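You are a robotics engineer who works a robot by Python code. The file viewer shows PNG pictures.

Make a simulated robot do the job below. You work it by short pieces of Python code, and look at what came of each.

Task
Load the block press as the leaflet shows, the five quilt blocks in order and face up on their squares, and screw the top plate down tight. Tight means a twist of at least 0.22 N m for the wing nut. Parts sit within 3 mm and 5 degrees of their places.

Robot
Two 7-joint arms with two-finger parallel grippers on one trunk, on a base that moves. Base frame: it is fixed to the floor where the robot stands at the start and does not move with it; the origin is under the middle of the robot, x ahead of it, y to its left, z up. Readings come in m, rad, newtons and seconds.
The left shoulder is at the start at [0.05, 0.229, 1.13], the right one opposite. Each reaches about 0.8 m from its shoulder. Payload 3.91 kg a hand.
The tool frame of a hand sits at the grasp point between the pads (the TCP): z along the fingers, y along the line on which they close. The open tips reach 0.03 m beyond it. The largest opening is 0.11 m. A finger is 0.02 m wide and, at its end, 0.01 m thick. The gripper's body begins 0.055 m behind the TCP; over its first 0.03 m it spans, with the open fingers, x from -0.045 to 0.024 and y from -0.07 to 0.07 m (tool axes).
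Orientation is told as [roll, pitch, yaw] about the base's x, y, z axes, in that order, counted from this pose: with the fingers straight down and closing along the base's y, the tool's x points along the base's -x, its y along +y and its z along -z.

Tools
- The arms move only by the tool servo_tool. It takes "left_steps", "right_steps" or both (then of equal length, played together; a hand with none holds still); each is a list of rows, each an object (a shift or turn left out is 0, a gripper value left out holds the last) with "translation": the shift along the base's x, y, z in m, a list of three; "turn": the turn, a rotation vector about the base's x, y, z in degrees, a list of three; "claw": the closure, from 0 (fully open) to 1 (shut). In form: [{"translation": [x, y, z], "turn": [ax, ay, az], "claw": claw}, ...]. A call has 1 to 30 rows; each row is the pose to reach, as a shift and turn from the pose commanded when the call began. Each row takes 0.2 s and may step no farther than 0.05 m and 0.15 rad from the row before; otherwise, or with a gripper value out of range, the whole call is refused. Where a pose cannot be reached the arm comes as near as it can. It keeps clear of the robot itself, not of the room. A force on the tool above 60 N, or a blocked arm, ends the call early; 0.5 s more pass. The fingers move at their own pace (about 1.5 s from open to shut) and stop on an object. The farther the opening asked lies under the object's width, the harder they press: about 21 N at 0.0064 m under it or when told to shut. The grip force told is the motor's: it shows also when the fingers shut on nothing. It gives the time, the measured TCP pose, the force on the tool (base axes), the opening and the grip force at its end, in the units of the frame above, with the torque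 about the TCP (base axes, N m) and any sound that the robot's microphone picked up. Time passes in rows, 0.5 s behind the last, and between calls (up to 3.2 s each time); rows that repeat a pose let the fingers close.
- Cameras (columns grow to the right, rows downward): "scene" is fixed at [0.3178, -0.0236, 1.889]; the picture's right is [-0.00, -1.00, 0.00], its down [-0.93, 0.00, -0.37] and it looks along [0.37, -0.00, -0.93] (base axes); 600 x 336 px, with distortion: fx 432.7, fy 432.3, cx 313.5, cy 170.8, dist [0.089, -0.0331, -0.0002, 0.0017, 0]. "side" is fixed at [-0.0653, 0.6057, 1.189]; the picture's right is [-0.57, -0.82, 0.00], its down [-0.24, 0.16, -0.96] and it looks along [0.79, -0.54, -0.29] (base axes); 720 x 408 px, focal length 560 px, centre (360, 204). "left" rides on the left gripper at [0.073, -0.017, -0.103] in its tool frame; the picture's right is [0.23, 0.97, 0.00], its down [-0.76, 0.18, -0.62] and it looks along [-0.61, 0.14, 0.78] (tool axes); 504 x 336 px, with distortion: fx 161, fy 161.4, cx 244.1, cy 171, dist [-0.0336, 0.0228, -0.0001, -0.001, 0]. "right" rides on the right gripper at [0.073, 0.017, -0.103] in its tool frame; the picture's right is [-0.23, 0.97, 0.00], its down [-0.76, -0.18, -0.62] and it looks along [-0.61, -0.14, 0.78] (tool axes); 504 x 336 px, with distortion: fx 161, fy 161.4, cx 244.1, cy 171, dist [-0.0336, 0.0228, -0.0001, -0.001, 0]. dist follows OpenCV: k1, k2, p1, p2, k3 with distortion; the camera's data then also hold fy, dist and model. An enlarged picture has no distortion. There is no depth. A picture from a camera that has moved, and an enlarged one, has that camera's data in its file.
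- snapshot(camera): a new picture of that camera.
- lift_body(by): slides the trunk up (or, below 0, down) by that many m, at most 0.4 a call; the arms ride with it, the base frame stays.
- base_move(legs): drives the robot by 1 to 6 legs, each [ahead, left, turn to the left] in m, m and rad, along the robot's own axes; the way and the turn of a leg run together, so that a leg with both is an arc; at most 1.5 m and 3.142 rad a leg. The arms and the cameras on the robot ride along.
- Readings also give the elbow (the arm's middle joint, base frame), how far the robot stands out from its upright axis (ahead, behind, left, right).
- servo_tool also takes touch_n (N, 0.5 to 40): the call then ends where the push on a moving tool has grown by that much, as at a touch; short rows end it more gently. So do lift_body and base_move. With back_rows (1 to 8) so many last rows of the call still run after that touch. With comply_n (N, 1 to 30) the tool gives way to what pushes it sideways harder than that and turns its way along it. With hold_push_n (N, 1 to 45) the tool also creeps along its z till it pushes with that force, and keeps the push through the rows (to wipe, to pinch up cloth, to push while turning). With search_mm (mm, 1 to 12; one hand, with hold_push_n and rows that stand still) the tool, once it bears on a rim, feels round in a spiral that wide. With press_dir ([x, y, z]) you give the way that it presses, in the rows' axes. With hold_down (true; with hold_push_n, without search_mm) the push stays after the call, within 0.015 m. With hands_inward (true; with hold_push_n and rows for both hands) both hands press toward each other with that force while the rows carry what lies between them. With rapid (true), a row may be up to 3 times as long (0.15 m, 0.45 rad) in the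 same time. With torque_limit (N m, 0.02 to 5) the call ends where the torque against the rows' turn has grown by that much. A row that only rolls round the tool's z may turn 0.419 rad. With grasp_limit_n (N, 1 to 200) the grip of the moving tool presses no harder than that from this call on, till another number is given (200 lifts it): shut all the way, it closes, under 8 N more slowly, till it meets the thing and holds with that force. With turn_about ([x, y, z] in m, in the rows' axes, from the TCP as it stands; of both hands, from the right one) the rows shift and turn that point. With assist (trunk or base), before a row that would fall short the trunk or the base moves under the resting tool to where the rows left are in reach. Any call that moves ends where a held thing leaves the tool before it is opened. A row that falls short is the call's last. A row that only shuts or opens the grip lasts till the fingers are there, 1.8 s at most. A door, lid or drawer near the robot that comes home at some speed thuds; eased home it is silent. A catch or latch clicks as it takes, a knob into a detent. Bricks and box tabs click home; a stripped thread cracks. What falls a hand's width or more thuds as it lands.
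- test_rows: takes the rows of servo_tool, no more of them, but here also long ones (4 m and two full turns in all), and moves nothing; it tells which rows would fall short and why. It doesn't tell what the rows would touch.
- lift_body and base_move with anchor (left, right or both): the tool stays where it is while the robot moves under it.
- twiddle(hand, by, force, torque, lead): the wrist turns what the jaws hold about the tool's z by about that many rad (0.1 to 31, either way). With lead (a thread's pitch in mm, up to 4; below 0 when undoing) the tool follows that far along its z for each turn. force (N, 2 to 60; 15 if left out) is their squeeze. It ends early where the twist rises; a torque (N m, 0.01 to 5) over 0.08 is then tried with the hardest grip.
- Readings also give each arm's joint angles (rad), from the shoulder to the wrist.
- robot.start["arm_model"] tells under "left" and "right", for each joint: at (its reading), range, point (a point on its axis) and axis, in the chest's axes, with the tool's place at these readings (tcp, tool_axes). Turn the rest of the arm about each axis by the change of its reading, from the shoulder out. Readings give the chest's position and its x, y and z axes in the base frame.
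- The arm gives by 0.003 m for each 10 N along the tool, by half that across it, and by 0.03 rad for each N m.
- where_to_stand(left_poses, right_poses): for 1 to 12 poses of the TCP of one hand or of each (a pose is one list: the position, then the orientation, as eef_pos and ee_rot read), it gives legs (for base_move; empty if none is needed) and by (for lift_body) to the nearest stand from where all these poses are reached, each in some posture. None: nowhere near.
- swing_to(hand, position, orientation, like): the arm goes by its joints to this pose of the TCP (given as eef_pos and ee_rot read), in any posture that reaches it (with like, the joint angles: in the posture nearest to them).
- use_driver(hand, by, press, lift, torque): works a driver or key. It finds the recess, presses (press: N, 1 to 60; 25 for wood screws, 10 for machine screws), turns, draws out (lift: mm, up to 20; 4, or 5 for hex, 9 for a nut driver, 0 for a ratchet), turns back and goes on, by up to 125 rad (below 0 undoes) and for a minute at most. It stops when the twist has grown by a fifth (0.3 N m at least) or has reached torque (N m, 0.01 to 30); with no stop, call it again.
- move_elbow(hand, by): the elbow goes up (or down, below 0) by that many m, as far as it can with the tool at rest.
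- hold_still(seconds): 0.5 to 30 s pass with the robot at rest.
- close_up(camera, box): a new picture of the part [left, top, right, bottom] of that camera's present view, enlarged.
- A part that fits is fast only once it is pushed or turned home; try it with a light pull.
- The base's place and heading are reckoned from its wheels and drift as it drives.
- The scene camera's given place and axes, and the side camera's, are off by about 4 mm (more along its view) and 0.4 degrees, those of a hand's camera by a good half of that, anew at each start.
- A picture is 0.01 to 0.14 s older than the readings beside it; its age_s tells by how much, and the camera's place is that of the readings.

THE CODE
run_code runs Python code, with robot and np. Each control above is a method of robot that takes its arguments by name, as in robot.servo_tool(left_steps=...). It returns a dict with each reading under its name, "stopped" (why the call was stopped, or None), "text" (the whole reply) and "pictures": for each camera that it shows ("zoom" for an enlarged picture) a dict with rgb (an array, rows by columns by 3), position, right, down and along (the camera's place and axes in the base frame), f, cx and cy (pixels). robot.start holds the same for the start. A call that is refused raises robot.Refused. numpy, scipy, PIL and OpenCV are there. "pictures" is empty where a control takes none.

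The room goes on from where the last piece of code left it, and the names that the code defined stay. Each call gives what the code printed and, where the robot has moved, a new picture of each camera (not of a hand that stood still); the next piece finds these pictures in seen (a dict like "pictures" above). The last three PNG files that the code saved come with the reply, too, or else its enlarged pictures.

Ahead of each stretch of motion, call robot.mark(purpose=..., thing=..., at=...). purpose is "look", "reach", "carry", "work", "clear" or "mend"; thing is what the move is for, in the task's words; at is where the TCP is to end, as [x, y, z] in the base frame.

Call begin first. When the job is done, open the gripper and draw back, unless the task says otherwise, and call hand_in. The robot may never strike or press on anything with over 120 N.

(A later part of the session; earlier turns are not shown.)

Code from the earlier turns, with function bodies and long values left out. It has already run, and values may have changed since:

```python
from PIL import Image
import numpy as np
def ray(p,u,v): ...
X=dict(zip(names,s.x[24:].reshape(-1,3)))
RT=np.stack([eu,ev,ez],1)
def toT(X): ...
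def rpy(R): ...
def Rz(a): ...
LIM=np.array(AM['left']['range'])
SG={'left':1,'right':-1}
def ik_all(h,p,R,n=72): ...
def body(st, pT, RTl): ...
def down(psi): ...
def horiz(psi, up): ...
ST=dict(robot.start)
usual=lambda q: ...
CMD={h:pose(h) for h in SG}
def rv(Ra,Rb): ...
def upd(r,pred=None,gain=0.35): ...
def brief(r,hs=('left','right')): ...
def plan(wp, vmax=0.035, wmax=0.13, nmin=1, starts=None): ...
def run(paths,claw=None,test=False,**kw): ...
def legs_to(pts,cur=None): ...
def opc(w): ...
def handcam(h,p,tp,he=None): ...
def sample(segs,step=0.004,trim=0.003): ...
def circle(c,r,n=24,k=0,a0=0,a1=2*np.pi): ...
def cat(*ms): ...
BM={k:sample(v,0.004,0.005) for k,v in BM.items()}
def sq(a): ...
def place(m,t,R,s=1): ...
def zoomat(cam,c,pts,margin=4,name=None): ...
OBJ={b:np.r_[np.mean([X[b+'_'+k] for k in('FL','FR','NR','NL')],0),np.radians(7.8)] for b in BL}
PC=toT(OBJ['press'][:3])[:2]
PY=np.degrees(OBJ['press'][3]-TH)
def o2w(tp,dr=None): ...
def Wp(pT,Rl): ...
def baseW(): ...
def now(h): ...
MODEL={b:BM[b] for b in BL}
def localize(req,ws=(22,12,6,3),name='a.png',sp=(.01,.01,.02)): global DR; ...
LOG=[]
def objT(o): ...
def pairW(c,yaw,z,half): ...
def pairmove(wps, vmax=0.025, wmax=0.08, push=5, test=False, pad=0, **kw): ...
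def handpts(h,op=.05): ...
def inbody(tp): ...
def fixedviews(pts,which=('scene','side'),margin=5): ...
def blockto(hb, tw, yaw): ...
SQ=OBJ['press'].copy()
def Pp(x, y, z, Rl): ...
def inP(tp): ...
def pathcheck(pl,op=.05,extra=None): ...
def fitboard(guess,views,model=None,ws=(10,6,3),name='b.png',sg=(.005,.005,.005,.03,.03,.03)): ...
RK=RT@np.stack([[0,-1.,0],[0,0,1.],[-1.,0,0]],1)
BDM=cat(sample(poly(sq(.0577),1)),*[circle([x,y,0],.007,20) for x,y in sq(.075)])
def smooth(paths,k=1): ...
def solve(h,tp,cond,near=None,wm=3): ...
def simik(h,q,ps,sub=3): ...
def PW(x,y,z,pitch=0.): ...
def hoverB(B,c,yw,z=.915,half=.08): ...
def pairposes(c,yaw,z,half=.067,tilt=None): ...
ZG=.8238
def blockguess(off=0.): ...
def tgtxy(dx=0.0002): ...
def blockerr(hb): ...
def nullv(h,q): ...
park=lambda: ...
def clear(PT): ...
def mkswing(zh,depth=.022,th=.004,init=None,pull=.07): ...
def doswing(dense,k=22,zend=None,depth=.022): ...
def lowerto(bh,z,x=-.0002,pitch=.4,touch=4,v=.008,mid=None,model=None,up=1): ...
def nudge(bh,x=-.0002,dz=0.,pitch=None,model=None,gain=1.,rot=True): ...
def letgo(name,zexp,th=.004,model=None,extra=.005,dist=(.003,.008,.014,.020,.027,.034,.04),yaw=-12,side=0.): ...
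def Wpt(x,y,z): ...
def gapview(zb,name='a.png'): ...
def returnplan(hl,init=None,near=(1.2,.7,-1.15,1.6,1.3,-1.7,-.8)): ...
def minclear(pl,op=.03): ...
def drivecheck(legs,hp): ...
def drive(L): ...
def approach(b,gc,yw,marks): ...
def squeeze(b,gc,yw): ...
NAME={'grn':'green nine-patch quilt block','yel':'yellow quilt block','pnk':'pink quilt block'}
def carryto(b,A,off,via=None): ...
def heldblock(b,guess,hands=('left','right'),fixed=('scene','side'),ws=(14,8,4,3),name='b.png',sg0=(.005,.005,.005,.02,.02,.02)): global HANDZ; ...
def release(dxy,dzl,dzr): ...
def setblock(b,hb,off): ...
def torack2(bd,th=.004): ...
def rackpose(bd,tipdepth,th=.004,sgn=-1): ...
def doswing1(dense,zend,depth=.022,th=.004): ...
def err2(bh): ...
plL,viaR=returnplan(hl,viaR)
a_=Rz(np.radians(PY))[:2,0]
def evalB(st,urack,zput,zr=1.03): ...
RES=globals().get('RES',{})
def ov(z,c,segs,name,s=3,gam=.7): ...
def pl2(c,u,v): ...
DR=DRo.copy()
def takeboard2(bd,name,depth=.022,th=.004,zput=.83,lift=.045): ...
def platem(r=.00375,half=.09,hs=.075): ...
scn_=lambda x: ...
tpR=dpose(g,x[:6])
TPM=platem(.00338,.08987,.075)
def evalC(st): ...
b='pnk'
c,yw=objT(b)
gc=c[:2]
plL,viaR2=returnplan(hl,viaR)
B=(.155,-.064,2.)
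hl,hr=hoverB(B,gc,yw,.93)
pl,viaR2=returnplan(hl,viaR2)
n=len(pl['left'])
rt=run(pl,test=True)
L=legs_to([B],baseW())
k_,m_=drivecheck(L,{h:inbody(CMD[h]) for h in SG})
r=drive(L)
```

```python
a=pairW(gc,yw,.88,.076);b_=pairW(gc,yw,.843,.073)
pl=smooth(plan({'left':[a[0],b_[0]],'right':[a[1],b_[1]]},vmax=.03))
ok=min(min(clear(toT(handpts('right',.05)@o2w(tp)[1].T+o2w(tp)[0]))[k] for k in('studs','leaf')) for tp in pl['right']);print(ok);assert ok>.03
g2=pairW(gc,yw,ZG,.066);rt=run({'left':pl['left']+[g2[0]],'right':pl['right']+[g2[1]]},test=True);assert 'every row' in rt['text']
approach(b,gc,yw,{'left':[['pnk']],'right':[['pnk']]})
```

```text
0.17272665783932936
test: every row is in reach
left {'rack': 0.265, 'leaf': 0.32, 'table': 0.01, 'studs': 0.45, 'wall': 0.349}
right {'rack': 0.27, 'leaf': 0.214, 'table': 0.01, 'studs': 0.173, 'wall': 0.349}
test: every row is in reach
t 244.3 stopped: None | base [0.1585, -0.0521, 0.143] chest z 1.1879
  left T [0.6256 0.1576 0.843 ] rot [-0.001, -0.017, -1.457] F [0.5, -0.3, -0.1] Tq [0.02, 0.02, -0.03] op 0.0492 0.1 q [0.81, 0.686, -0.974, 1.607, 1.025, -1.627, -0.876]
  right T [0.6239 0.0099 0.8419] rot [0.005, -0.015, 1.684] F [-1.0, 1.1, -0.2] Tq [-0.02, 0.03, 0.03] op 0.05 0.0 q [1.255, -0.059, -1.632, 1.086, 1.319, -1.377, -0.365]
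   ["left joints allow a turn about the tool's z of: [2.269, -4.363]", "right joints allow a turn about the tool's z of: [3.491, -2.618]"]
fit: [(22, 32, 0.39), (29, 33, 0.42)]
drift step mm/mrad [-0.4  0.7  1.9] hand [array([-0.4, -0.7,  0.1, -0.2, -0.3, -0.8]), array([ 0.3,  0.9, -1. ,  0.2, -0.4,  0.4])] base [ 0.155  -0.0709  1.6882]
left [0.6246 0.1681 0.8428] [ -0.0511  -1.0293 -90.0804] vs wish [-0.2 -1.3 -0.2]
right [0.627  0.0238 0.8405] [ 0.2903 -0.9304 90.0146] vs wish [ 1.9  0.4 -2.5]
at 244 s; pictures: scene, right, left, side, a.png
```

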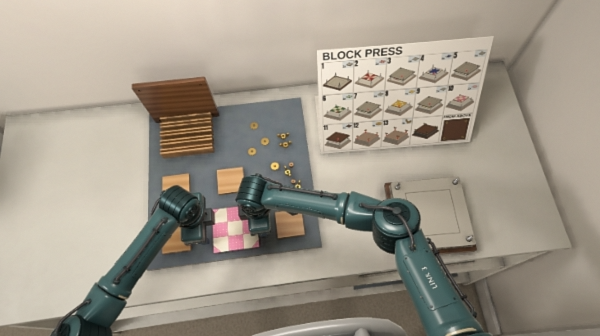

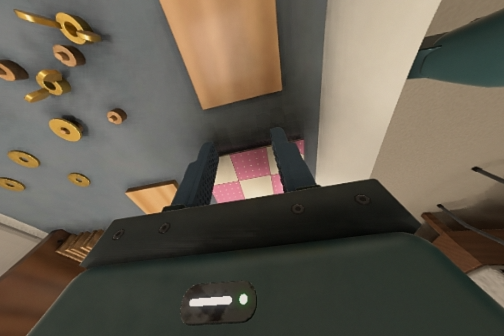

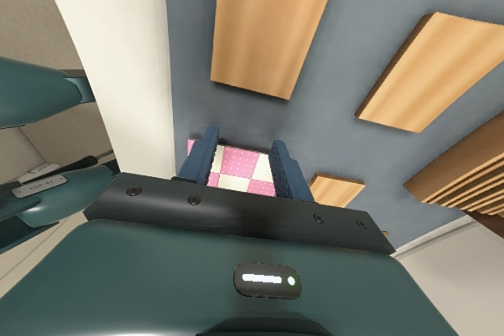

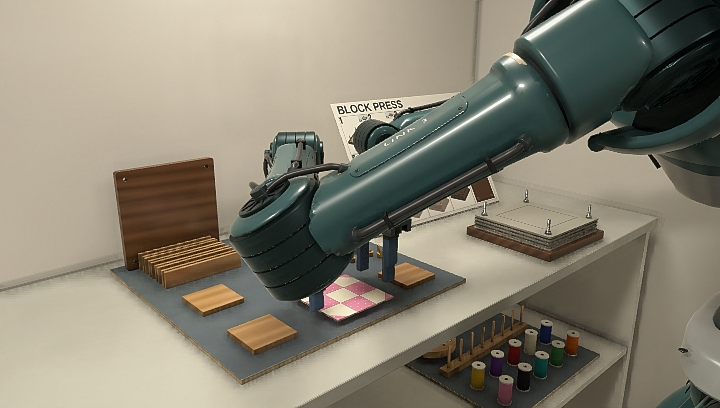

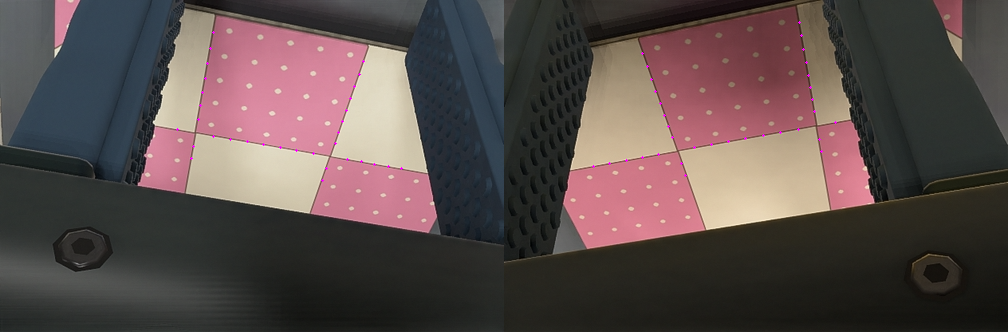

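```python
p,tp=now('right');cam=handcam('right',p,o2w(tp));SM2={}
ims=[]
for k in('n3','n4','w4','w3'):
    z=zoomat('right',cam,[X[k]+d for d in([.02,.02,0],[-.02,-.02,0],[.02,-.02,.01],[-.02,.02,.01])],3);SM2[k]=(z,handcam('right',z,o2w(tp)));ims.append(Image.fromarray(z['rgb']))
o=Image.new('RGB',(1008,672))
for i,im in enumerate(ims): o.paste(im,(504*(i%2),336*(i//2)))
o.resize((1512,1008),Image.LANCZOS).save('c.png')
hb=squeeze(b,gc,yw)
```

```text
t 246.9 stopped: None | base [0.1586, -0.0521, 0.143] chest z 1.1879
  left T [0.6251 0.1498 0.8235] rot [-0.002, 0.007, -1.452] F [-2.0, 13.4, 1.8] Tq [0.3, 0.03, -0.07] op 0.0497 0.1 q [0.798, 0.648, -1.0, 1.566, 0.976, -1.606, -0.864]
  right T [0.6234 0.0169 0.825 ] rot [-0.002, 0.004, 1.685] F [-0.1, -12.6, 1.6] Tq [-0.32, 0.05, 0.16] op 0.0501 0.2 q [1.223, -0.105, -1.648, 1.012, 1.292, -1.363, -0.38]
   ["left joints allow a turn about the tool's z of: [2.269, -4.712]", "right joints allow a turn about the tool's z of: [3.491, -2.618]"]
left [0.6257 0.1618 0.8238] [ -0.0855   0.3934 -89.6865]
right [0.6253 0.0294 0.8247] [-0.0937  0.2139 90.0356]
fit: [(56, 76, 0.53), (49, 67, 0.69), (15, 15, 0.04), (23, 28, 0.12)]
block [0.6256 0.0942 0.8   ] rpy [-0.22 -0.12  0.21] hand z {'left': np.float64(0.822053119207677), 'right': np.float64(0.8227516613994563)}
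at 247 s; pictures: scene, right, left, side, c.png, b.png
```

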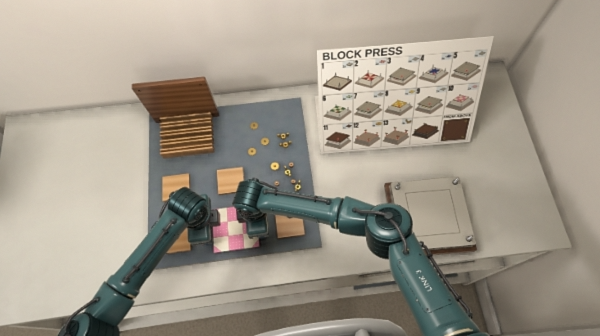

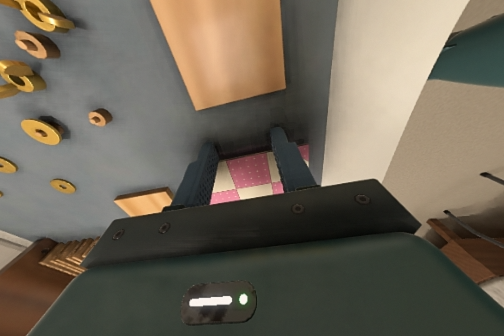

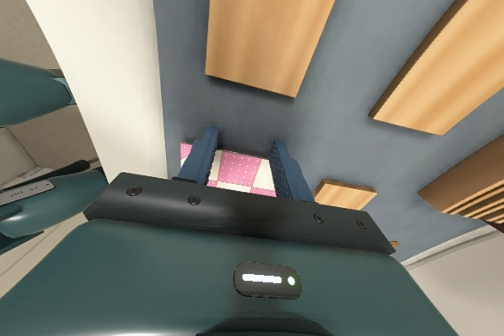

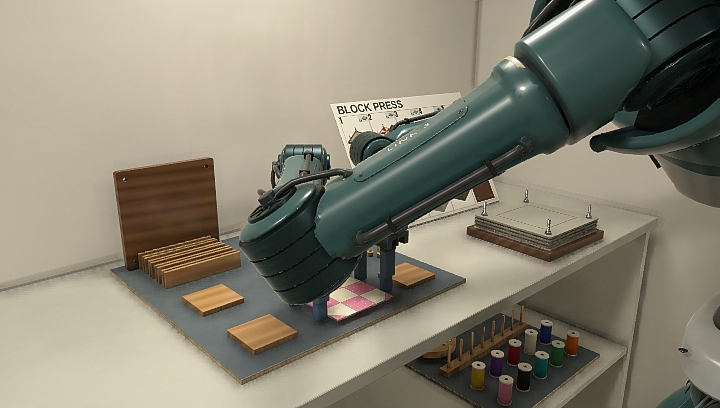

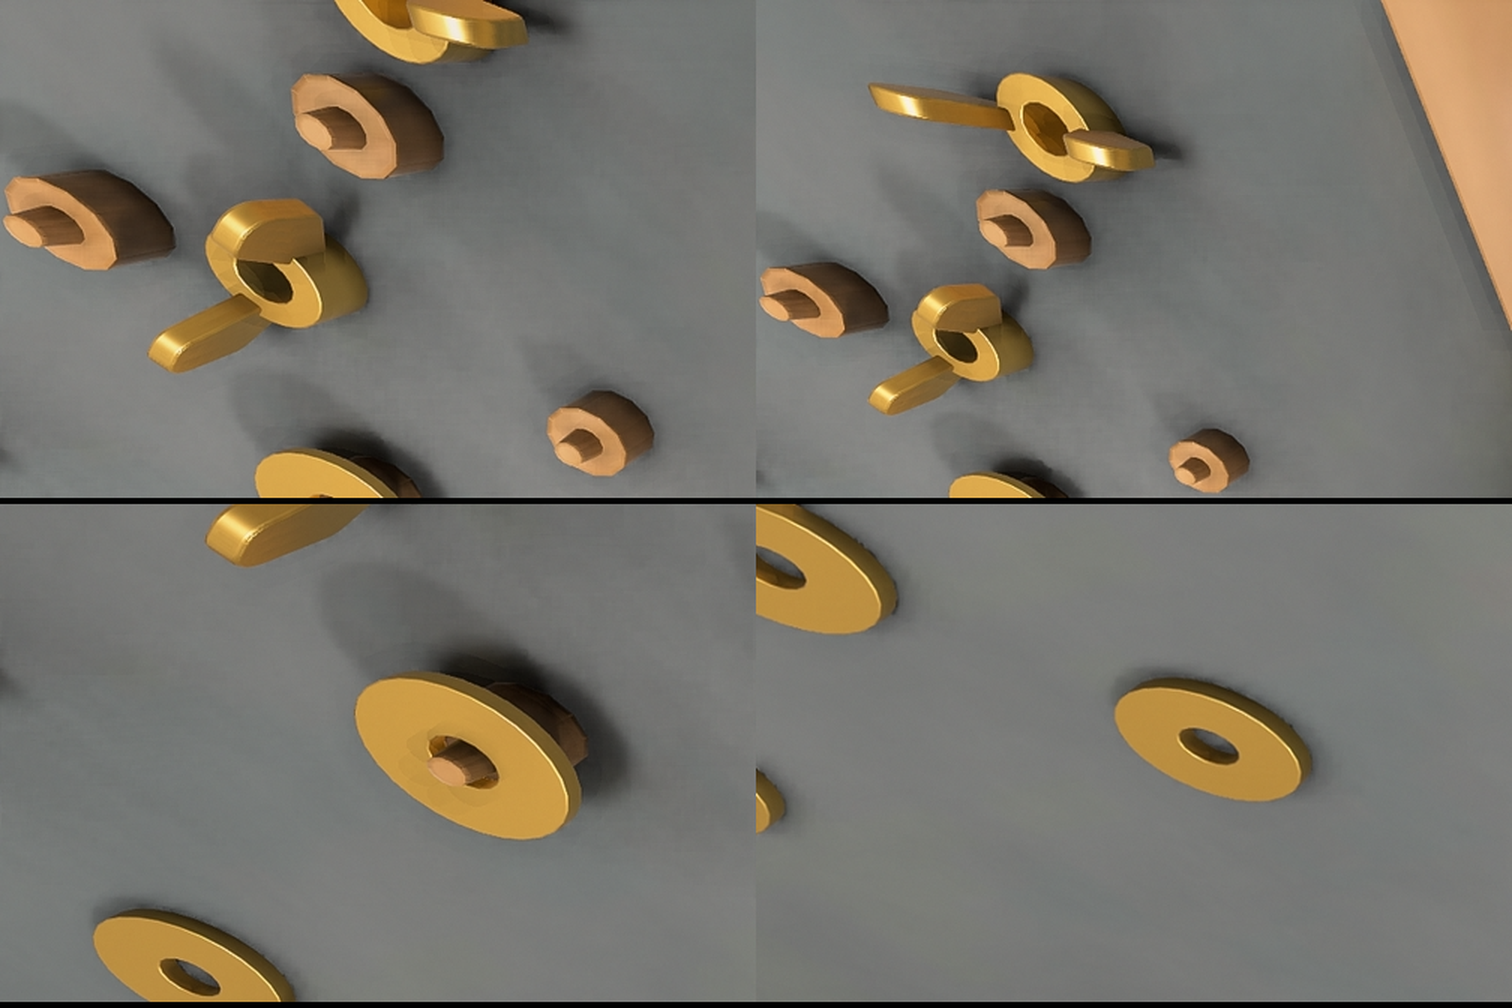

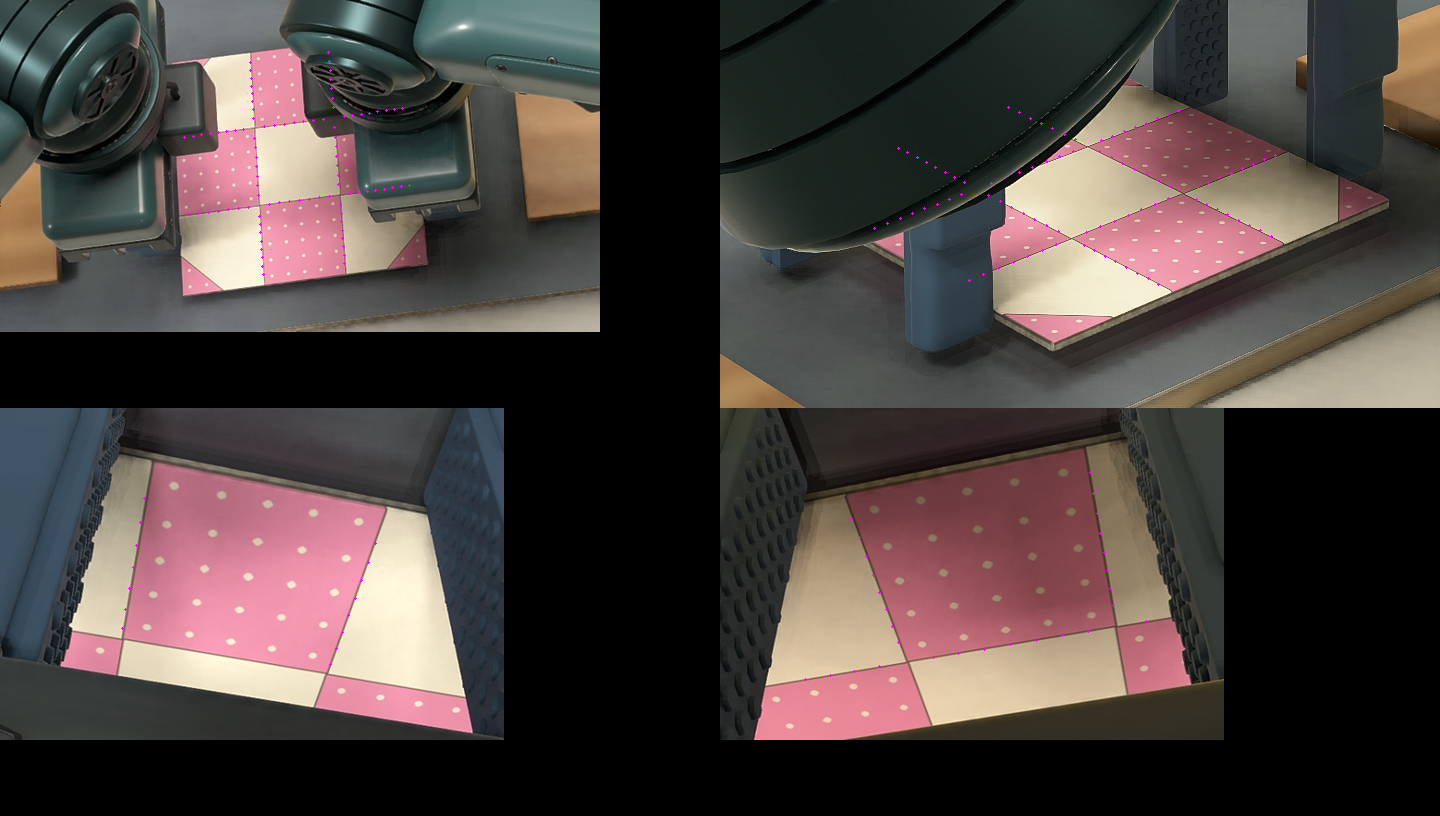

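```python
A=(.19,-.063,-55,1.188);off=0.
hb=carryto(b,A,off)
```

```text
[ 0.0414 -0.0136  0.0938] -35.560432402128065
test: every row is in reach
t 251.0 stopped: None | base [0.1585, -0.0521, 0.143] chest z 1.1879
  left T [0.698  0.1195 0.9195] rot [-0.003, 0.003, -2.064] F [6.9, 12.0, 0.2] Tq [0.31, -0.18, -0.12] op 0.0497 0.3 q [1.103, 0.487, -1.044, 1.319, 1.091, -1.731, -1.527]
  right T [0.6206 0.0121 0.9155] rot [0.0, 0.004, 1.071] F [-8.1, -12.7, 0.1] Tq [-0.29, 0.17, 0.16] op 0.05 0.9 q [1.328, -0.04, -1.497, 1.194, 1.316, -1.562, 0.3]
   ["left joints allow a turn about the tool's z of: [1.396, -4.712]", "right joints allow a turn about the tool's z of: [2.793, -3.316]"]
{'rack': 0.143, 'leaf': 0.076, 'table': 0.084, 'studs': 0.034, 'wall': 0.191}
knee clearance 0.04
t 258.2 stopped: stopped in leg 1: the robot was blocked (the scanner: something stands in the base's way); the commanded pose is now the measured one | base [0.1881, -0.0404, -0.818] chest z 1.1877
  left T [ 0.6543 -0.4041  0.9175] rot [-0.001, 0.003, -3.033] F [14.2, 1.5, -0.3] Tq [0.05, -0.35, -0.05] op 0.0497 0.2 q [1.103, 0.485, -1.045, 1.318, 1.091, -1.73, -1.531]
  right T [ 0.5209 -0.3999  0.9165] rot [0.002, 0.004, 0.108] F [-14.5, -1.3, -0.2] Tq [-0.1, 0.32, 0.13] op 0.05 0.2 q [1.328, -0.04, -1.497, 1.194, 1.316, -1.564, 0.302]
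   ['stops so far: 1', "stopped in leg 1: the robot was blocked (the scanner: something stands in the base's way); the commanded pose is now the measured one"]
[  0.1857  -0.0626 -53.3731]
fit: [(116, 122, 0.14), (100, 133, 0.33)]
drift step mm/mrad [  0.8  -1.1 -18.4] hand [array([-0.5,  0.1,  0.6,  0.1,  0.1,  0.1]), array([ 0.5, -0.1,  0.1,  0.2,  0. , -0.3])] base [  0.1864  -0.0639 -54.4252]
fit: [(53, 69, 0.42), (74, 79, 0.26), (27, 28, 0.17), (16, 16, 0.06)]
block [ 0.594  -0.3995  0.8929] rpy [  1.52  -0.02 -91.22] hand z {'left': np.float64(0.9164807356959801), 'right': np.float64(0.9140284161510551)}
[ 0.5941 -0.3994  0.8937]
block in press axes [-0.0004  0.0082  0.8929] yaw 0.86
at 258 s; pictures: scene, right, left, side, a.png, b.png
```

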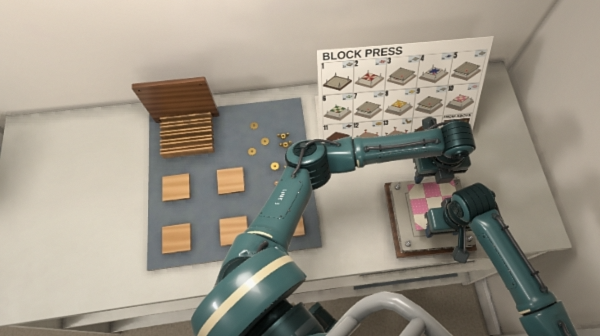

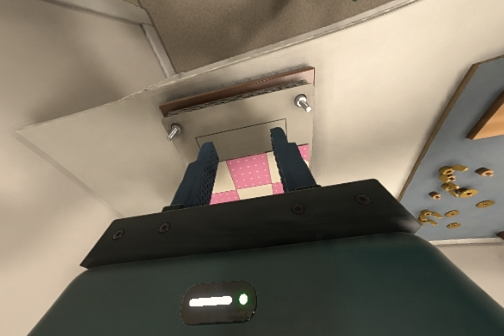

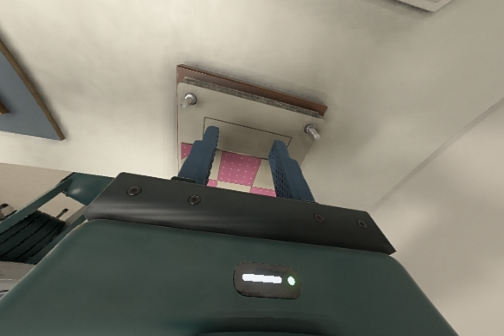

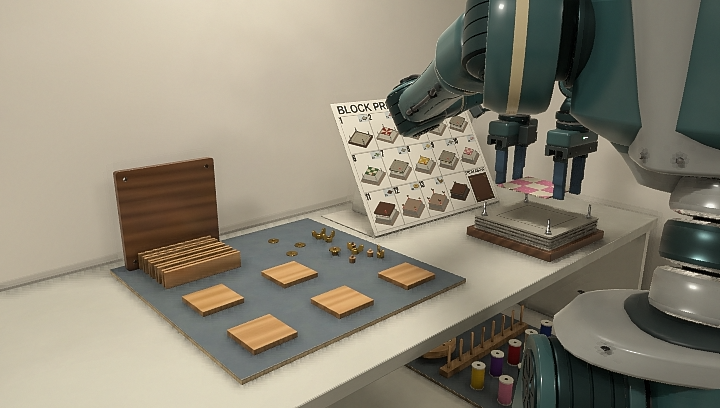

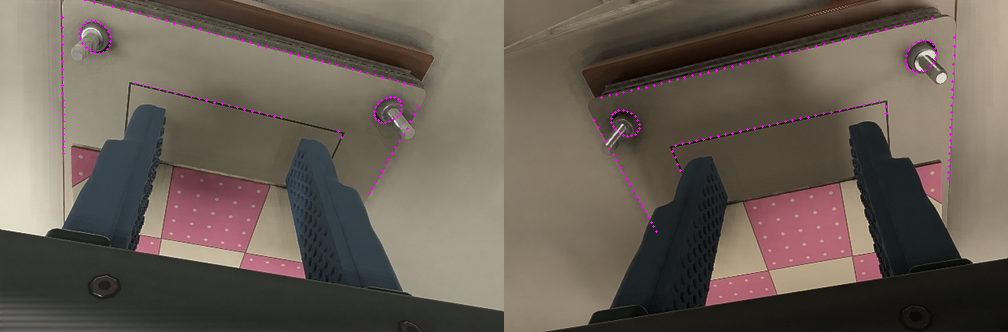

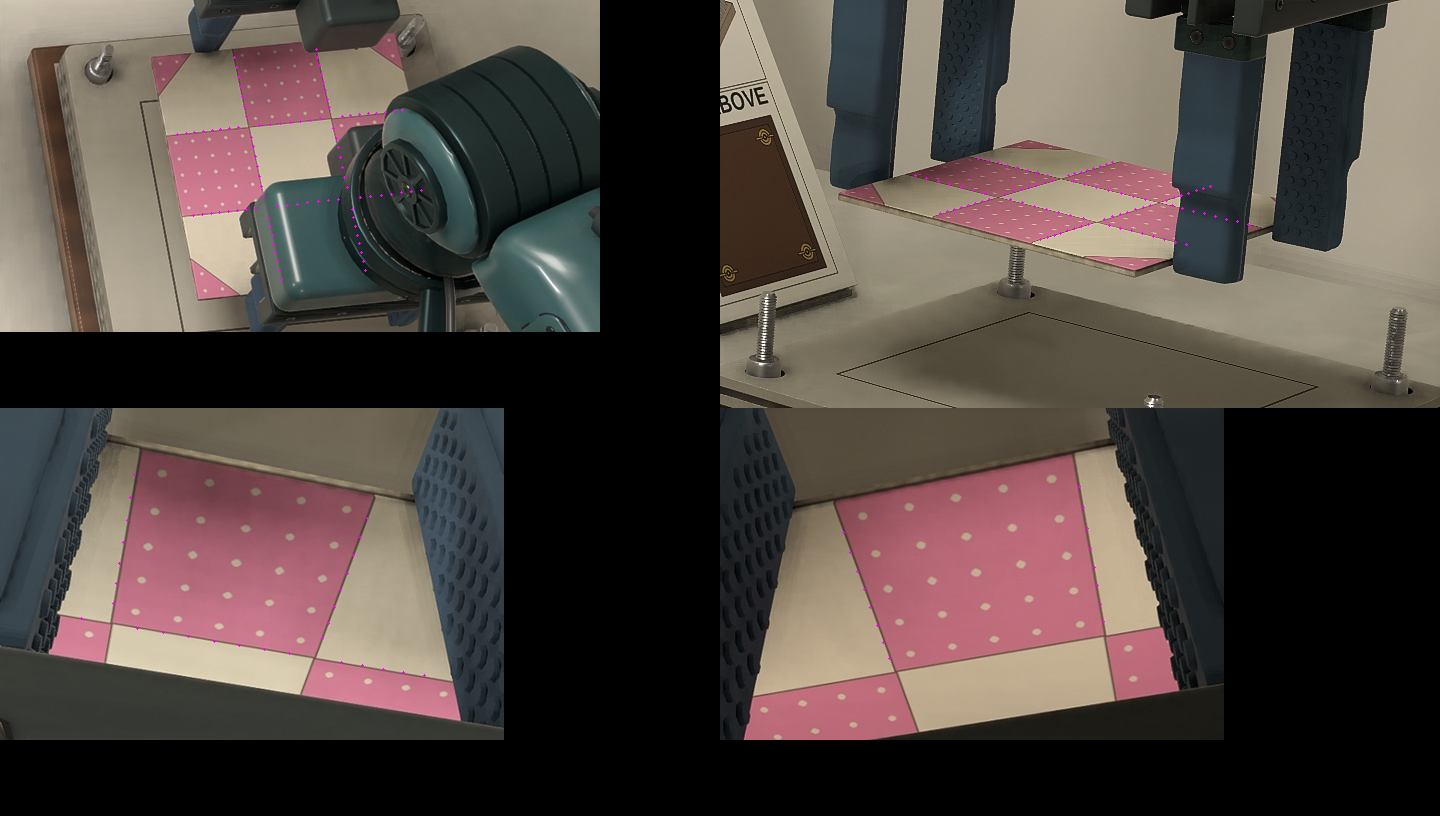

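```python
def setblock2(b,hb,off,h0=.012):
    zt=OBJ['board'][2];T_=tgtxy()
    w=[blockto(hb,[*T_,hb[0][2]-.017],SQ[3]),blockto(hb,[*T_,zt+h0],SQ[3])]
    rt=pairmove(w,test=True);assert 'every row' in rt['text']
    r=pairmove(w,vmax=.009,push=13);brief(r);assert not r['stopped'] and np.hypot(*r['left_wrist_force'][:2])>9
    hb=heldblock(b,blockguess(off),name=None);blockerr(hb)
    d=(Rz(SQ[3]).T@np.r_[T_-hb[0][:2],0])[:2];assert np.linalg.norm(d)<.003
    r=release(.7*d,zt+.0322-HANDZ['left'],zt+.0315-HANDZ['right']);brief(r)
    hb=heldblock(b,(np.r_[T_,zt+.003],Rz(SQ[3])));blockerr(hb)
    for h in SG: print(h,inP(o2w(CMD[h])))
    return hb
hb=setblock2(b,hb,off)
```

```text
test: every row is in reach
t 260.7 stopped: None | base [0.1881, -0.0404, -0.818] chest z 1.1877
  left T [ 0.6546 -0.4123  0.8651] rot [-0.002, 0.007, -3.048] F [13.4, -0.1, -0.4] Tq [-0.05, -0.33, 0.02] op 0.0497 0.1 q [1.047, 0.436, -1.08, 1.206, 1.037, -1.616, -1.588]
  right T [ 0.5199 -0.4073  0.8621] rot [0.0, 0.001, 0.093] F [-12.9, 0.2, 0.3] Tq [0.05, 0.35, 0.2] op 0.05 0.5 q [1.239, -0.052, -1.538, 1.112, 1.253, -1.471, 0.264]
   ["left joints allow a turn about the tool's z of: [1.396, -5.411]", "right joints allow a turn about the tool's z of: [2.793, -3.142]", 'stops so far: 1']
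fit: [(40, 69, 0.65), (75, 78, 0.35), (27, 28, 0.14), (16, 16, 0.03)]
block [ 0.5935 -0.4064  0.8393] rpy [  1.97  -0.09 -92.2 ] hand z {'left': np.float64(0.8634483860029983), 'right': np.float64(0.8599840890318705)}
block in press axes [-0.0006  0.0013  0.8393] yaw -0.13
t 262.7 stopped: None | base [0.1881, -0.0404, -0.818] chest z 1.1877
  left T [ 0.6575 -0.4164  0.8587] rot [-0.002, -0.014, -3.054] F [0.0, 0.4, -0.1] Tq [0.02, 0.01, 0.01] op 0.0494 0.0 q [1.049, 0.421, -1.079, 1.15, 1.049, -1.599, -1.63]
  right T [ 0.5155 -0.4081  0.8621] rot [-0.002, -0.019, 0.087] F [-0.1, 0.8, 0.0] Tq [0.02, 0.0, -0.01] op 0.0497 0.1 q [1.234, -0.012, -1.536, 1.178, 1.237, -1.461, 0.291]
   ["left joints allow a turn about the tool's z of: [1.396, -5.411]", "right joints allow a turn about the tool's z of: [2.793, -3.316]", 'stops so far: 1']
fit: [(47, 71, 0.62), (73, 81, 0.41), (28, 29, 0.15), (29, 30, 0.15)]
block [ 0.5928 -0.4092  0.8299] rpy [ 0.13 -0.26 -2.48] hand z {'left': np.float64(0.8568576366450998), 'right': np.float64(0.8601062057422687)}
block in press axes [-0.0012 -0.0015  0.8299] yaw -0.41
left (array([ 0.0702, -0.0029,  0.8587]), array([ -0.1146,  -0.8021, 179.5355]))
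right (array([-0.072 , -0.0003,  0.8621]), array([-0.1146, -1.0886, -0.4985]))
at 263 s; pictures: scene, right, left, side, b.png
```

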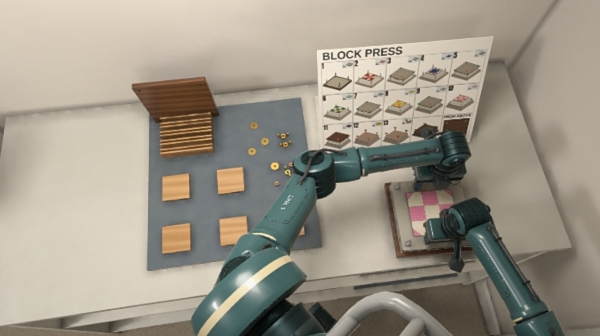

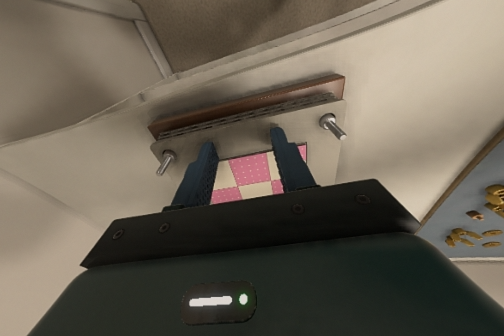

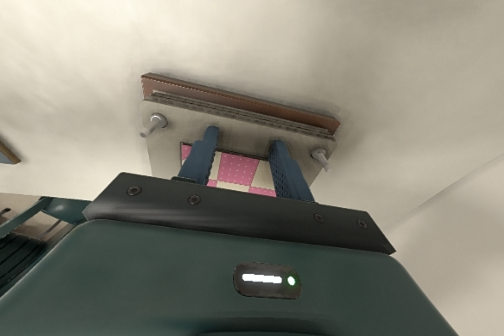

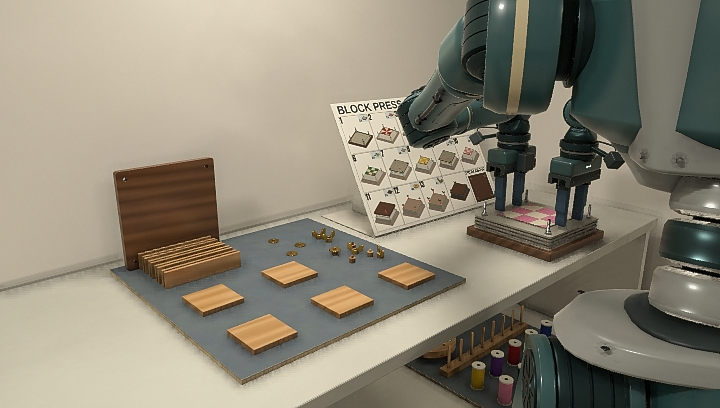

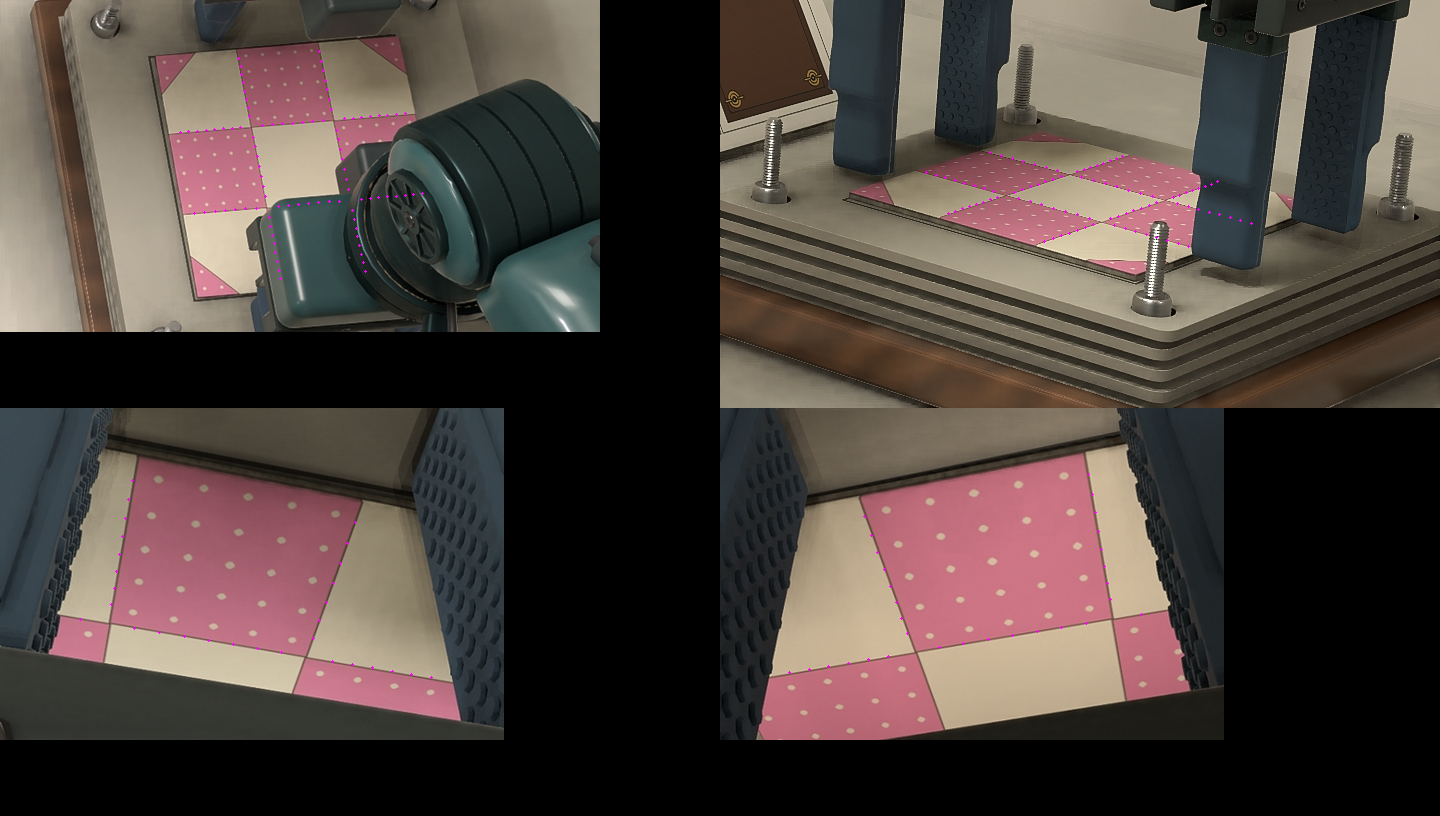

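```python
RES['pnk']=hb
p,tp=now('left');cT=handcam('left',p,(np.zeros(3),np.eye(3)))
for uv in[(120,173),(368,209),(83,214),(396,252)]:
    o_,d_=ray(cT,*uv);print(uv,[(o_+d_*(xx-o_[0])/d_[0]).round(4) for xx in(.024,)])
def boxsegs(tp,lo,hi):
    t,R=tp;S=[]
    import itertools
    C=np.array(list(itertools.product(*zip(lo,hi))))
    for i in range(8):
        for j in range(i):
            if (C[i]!=C[j]).sum()==1: S.append([t+R@C[i],t+R@C[j]])
    return S
tpw=o2w(CMD['right'])
for p_,c_ in fixedviews([tpw[0]+tpw[1]@[x,y,z] for x in(-.06,.06) for y in(-.09,.09) for z in(-.3,0)],('side',)):
    ov(p_,c_,boxsegs(tpw,[-.045,-.07,-.085],[.024,.07,-.055])+boxsegs(tpw,[-.045,-.07,-.28],[.045,.07,-.085]),'a.png',2,.5)
tpR=(tpR[0],RK)
hov=rackpose(tpR,-.012,.012);g=rackpose(tpR,.026,.012)
print(toT(o2w(hov)[0]),toT(o2w(g)[0]))
print(solve('left',hov,usual,near=np.array([.9,1.55,-.57,.63,1.27,-1.77,-1.59]),wm=0).round(2))
```

```text
(120, 173) [array([ 0.024 , -0.0544, -0.0576])]
(368, 209) [array([ 0.024 ,  0.0551, -0.0551])]
(83, 214) [array([ 0.024 , -0.0538, -0.0758])]
(396, 252) [array([ 0.024 ,  0.0528, -0.0756])]
[0.9716 0.2093 1.0097] [0.9716 0.2093 0.9717]
[ 1.08  1.56 -1.    0.63  1.5  -1.61 -1.56  0.39]
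at 263 s; pictures: a.png
```

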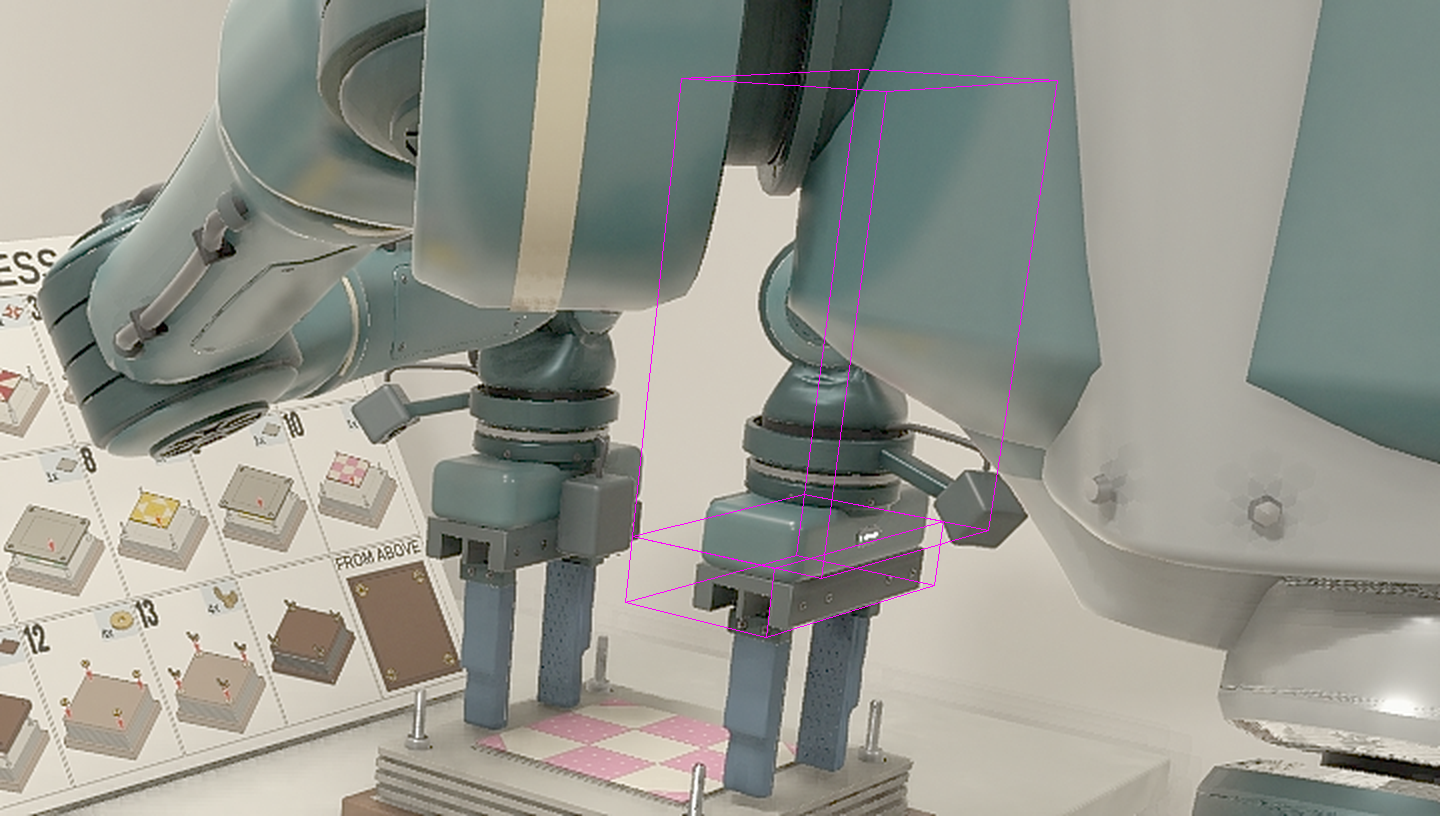

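```python
Ro=Rz(SQ[3]-DR[2]);(tl,Rl),(tr,Rr)=CMD['left'],CMD['right']
hov=rackpose(tpR,-.016,.012);hT=toT(o2w(hov)[0])
wl=[(tl+Ro@[.002,0,.008],Rl),Pp(.076,.008,.897,down(181)),Pp(.078,.06,.94,down(188)),Wp([.74,-.04,1.01],down(-128)),Wp([hT[0]-.04,.18,1.03],down(-93)),hov]
wr=[(tr+Ro@[-.002,0,.008],Rr),Pp(-.076,.008,.897,down(0)),Pp(-.13,-.01,.94,down(8)),park(),park(),park()]
pl=smooth(plan({'left':wl,'right':wr},vmax=.036));n=len(pl['left']);print(n);pathcheck(pl,op=.03)
rt=run(pl,test=True)
Qs=simik('left',ST['left_joint angles'],pl['left'],2);print(Qs[-1].round(2))
g=rackpose(tpR,.026,.012);rt=run({'left':pl['left'][1::2]+[pl['left'][-1],g,(g[0]+[0,0,.042],g[1])]},test=True)
e=sample([([-.083,.09,0],[.083,.09,0],0),([-.083,.09,-.012],[.083,.09,-.012],0),([-.09,.08,0],[-.09,-.05,0],0)],.004)
MODEL['tpR']=place(cat(e,circle([-.075,.075,0],.00338,12)),np.zeros(3),RK);OBJ['tpR']=np.r_[tpR[0],0]
```

```text
25
left {'rack': 0.015, 'leaf': 0.102, 'table': 0.058, 'studs': 0.029, 'wall': 0.003}
right {'rack': 0.601, 'leaf': 0.277, 'table': 0.061, 'studs': 0.039, 'wall': 0.211}
test: every row is in reach
[ 0.68  1.56 -0.55  0.63  1.46 -1.63 -1.56]
test: every row is in reach
at 263 s; pictures: scene, side
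```

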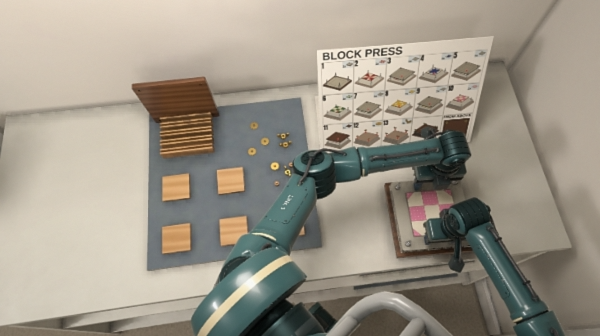

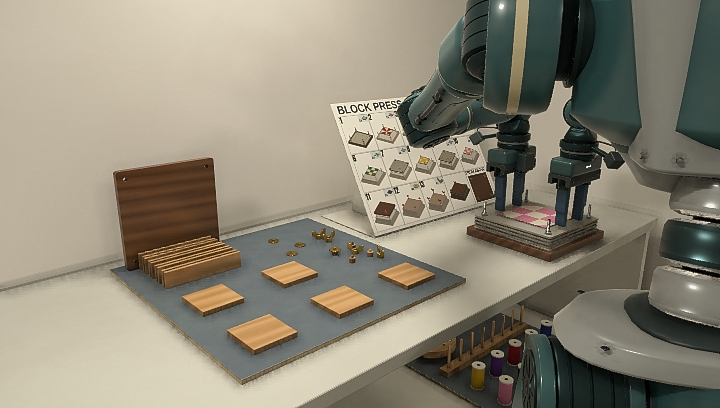

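```python
robot.mark(purpose='reach',thing='top plate',at=list(map(float,g[0])))
r=run(pl,claw={'left':[opc(.05)]*9+[opc(.026)]*(n-9)});brief(r);assert not r['stopped']
LOG.append(localize({'left':[['tpR']]},ws=(10,6,4,3),sp=(.002,.002,.003)))
print(toT(o2w(CMD['left'])[0]),np.degrees(rpy(RT.T@o2w(CMD['left'])[1])),toT(o2w(hov)[0]))
vs=fixedviews([hb[0]+hb[1]@[x,y,0] for x,y in sq(.09)])
pk=fitboard(hb,vs,BM['pnk'],ws=(5,3,2),name='b.png');blockerr(pk)
bq=fitboard(PW(0,0,.827),vs,BDM,ws=(5,3,2),name=None);print(inP(bq)[0])
```

```text
t 268.2 stopped: None | base [0.1882, -0.0403, -0.818] chest z 1.1863
  left T [0.9676 0.2055 1.0145] rot [0.003, 0.004, -1.435] F [-0.1, -0.2, 0.1] Tq [0.0, 0.03, -0.01] op 0.0264 0.1 q [0.705, 1.545, -0.532, 0.613, 1.414, -1.649, -1.566]
  right T [ 0.2371 -0.4902  1.0183] rot [0.0, 0.0, 0.755] F [-1.0, 0.9, 0.0] Tq [0.0, -0.04, 0.03] op 0.0497 0.0 q [1.421, 0.951, -1.316, 2.136, 1.567, -1.728, -0.401]
   ["left joints allow a turn about the tool's z of: [1.396, -4.538]", "right joints allow a turn about the tool's z of: [3.316, -2.618]", 'stops so far: 1']
fit: [(56, 62, 0.06)]
drift step mm/mrad [ 0.5 -0.2 -0.3] hand [array([ 0. , -0. ,  0.2,  0. , -0.1,  0.1])] base [  0.1869  -0.064  -54.4452]
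[0.9737 0.2097 1.0155] [  0.2309   0.2149 -89.7874] [0.9721 0.2088 1.0137]
fit: [(73, 90, 0.44), (89, 90, 0.41)]
block in press axes [-0.0013 -0.0008  0.8301] yaw -0.63
fit: [(150, 177, 0.28), (112, 123, 0.3)]
[-0.0005 -0.0004  0.827 ]
at 268 s; pictures: scene, right, left, side, a.png
```

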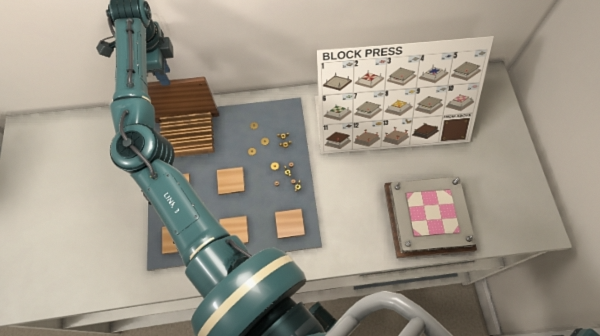

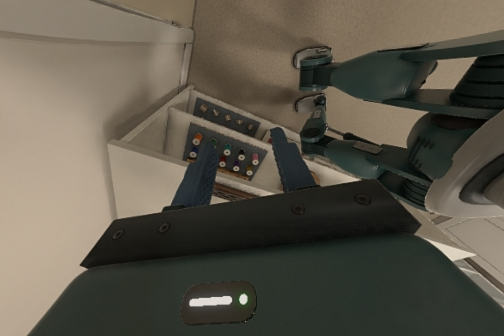

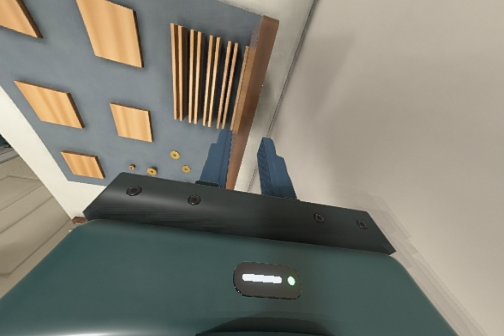

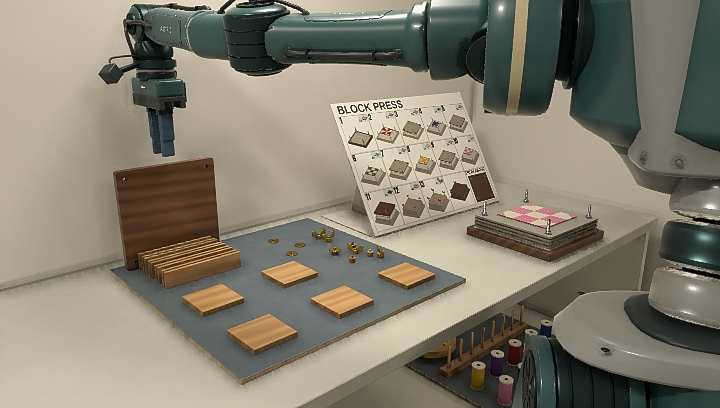

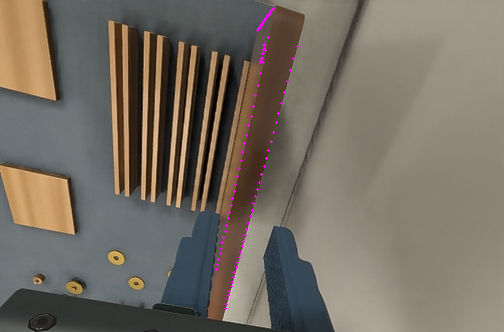

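```python
tpR=(tpR[0],RK)
r=takeboard2(tpR,'top plate',depth=.026,th=.012,zput=.85,lift=.042)
print(robot.hold_still(seconds=.5)['text'][:600]) if False else None
```

```text
[0.9737 0.2097 1.0155] [0.9716 0.2093 0.9717]
t 270.4 stopped: None | base [0.1881, -0.0404, -0.818] chest z 1.1863
  left T [0.9663 0.2067 0.9701] rot [0.001, -0.002, -1.445] F [0.2, -0.4, -0.3] Tq [-0.02, 0.01, -0.02] op 0.0264 0.0 q [0.548, 1.559, -0.663, 0.621, 1.662, -1.494, -1.573]
   ["left joints allow a turn about the tool's z of: [1.396, -4.538]", 'stops so far: 1']
t 271.2 stopped: None | base [0.1881, -0.0404, -0.818] chest z 1.1863
  left T [0.9663 0.2068 0.97  ] rot [0.0, -0.001, -1.442] F [0.6, -0.4, 0.8] Tq [-0.02, -0.02, 0.08] op 0.012 20.6 q [0.548, 1.559, -0.663, 0.621, 1.66, -1.494, -1.571]
   ["left joints allow a turn about the tool's z of: [1.396, -4.538]", 'stops so far: 1']
t 273.4 stopped: None | base [0.1882, -0.0404, -0.818] chest z 1.1863
  left T [0.9658 0.2067 1.013 ] rot [0.001, -0.003, -1.445] F [0.0, 0.3, -2.1] Tq [0.0, 0.01, -0.01] op 0.012 21.1 q [0.642, 1.573, -0.559, 0.635, 1.506, -1.621, -1.566]
   ["left joints allow a turn about the tool's z of: [1.396, -4.538]", 'stops so far: 1']
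at 273 s; pictures: scene, left, side
```

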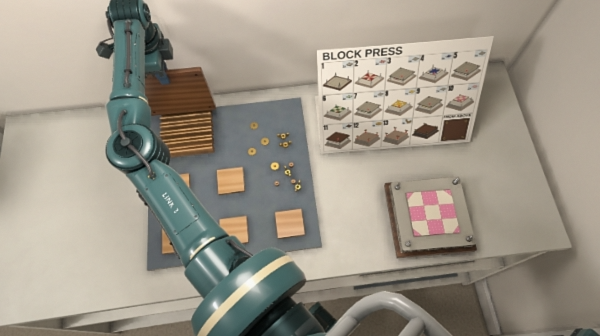

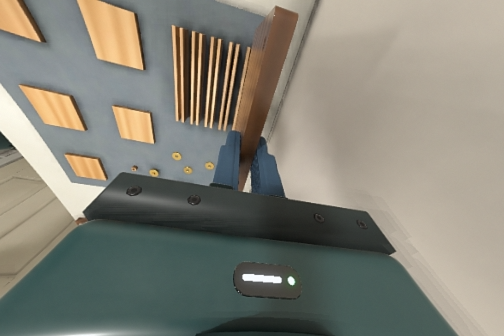

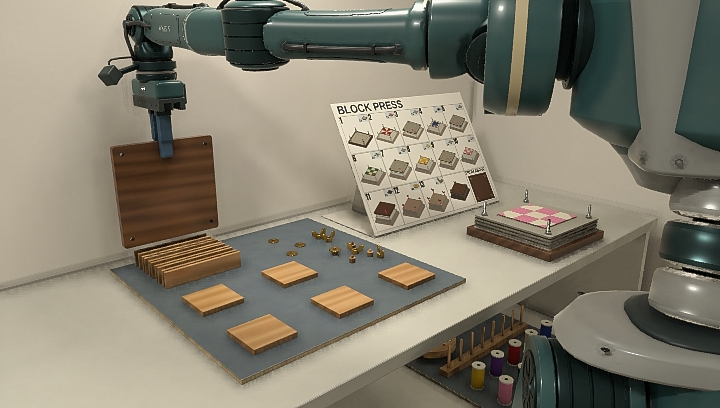

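```python
hp_=fitboard((tpR[0]+[0,0,.042],RK),fixedviews([tpR[0]+[0,0,.042]+RK@[x,y,0] for x,y in sq(.092)]),TPM,name='b.png',ws=(8,4,2))
t_,R_t=o2w(CMD['left']);print('plate in hand',R_t.T@(hp_[0]-t_),np.degrees(rv(hp_[1],RK)))
RACK=[[.85,.14,.78],[.98,.28,.82]]
P=(.146,-.108,-54.3)
L=legs_to([P],baseW());print(L);k_,m_=drivecheck(L,{h:inbody(CMD[h]) for h in SG})
r=drive(L);brief(r);print(baseW())
hp2=fitboard((o2w(CMD['left'])[0]+hp_[0]-t_,hp_[1]),fixedviews([o2w(CMD['left'])[0]+hp_[0]-t_+RK@[x,y,0] for x,y in sq(.098)]),TPM,name='b.png',ws=(14,8,4,2))
print(toT(hp2[0]),toT(o2w(CMD['left'])[0]+hp_[0]-t_),np.degrees(rv(hp2[1],hp_[1])))
```

```text
fit: [(136, 138, 0.16), (171, 188, 0.19)]
plate in hand [-0.0004 -0.0065  0.0923] [ 0.0118 -0.0263 -0.3242]
[[0.011836443792417462, -0.05882333524939467, 0.0025338460822805814]]
{'rack': 0.163, 'leaf': 0.286, 'table': 0.18, 'studs': 0.276, 'wall': 0.008}
knee clearance 0.047
t 274.9 stopped: None | base [0.1604, -0.0833, -0.815] chest z 1.1856
  left T [0.9248 0.1662 1.0141] rot [0.0, -0.001, -1.442] F [0.2, -0.2, -3.6] Tq [0.0, 0.0, 0.02] op 0.012 21.5 q [0.644, 1.574, -0.557, 0.637, 1.504, -1.623, -1.564]
  right T [ 0.1995 -0.532   1.019 ] rot [0.0, 0.0, 0.758] F [0.0, -0.4, -0.3] Tq [0.01, 0.0, 0.01] op 0.0497 0.1 q [1.421, 0.951, -1.316, 2.136, 1.567, -1.728, -0.401]
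   ['stops so far: 1']
[  0.1537  -0.103  -54.2733]
fit: [(108, 109, 0.19), (172, 189, 0.17)]
[0.9239 0.1681 0.9217] [0.9235 0.1693 0.9218] [-0.0041 -0.0404  0.1955]
at 275 s; pictures: scene, right, left, side
```

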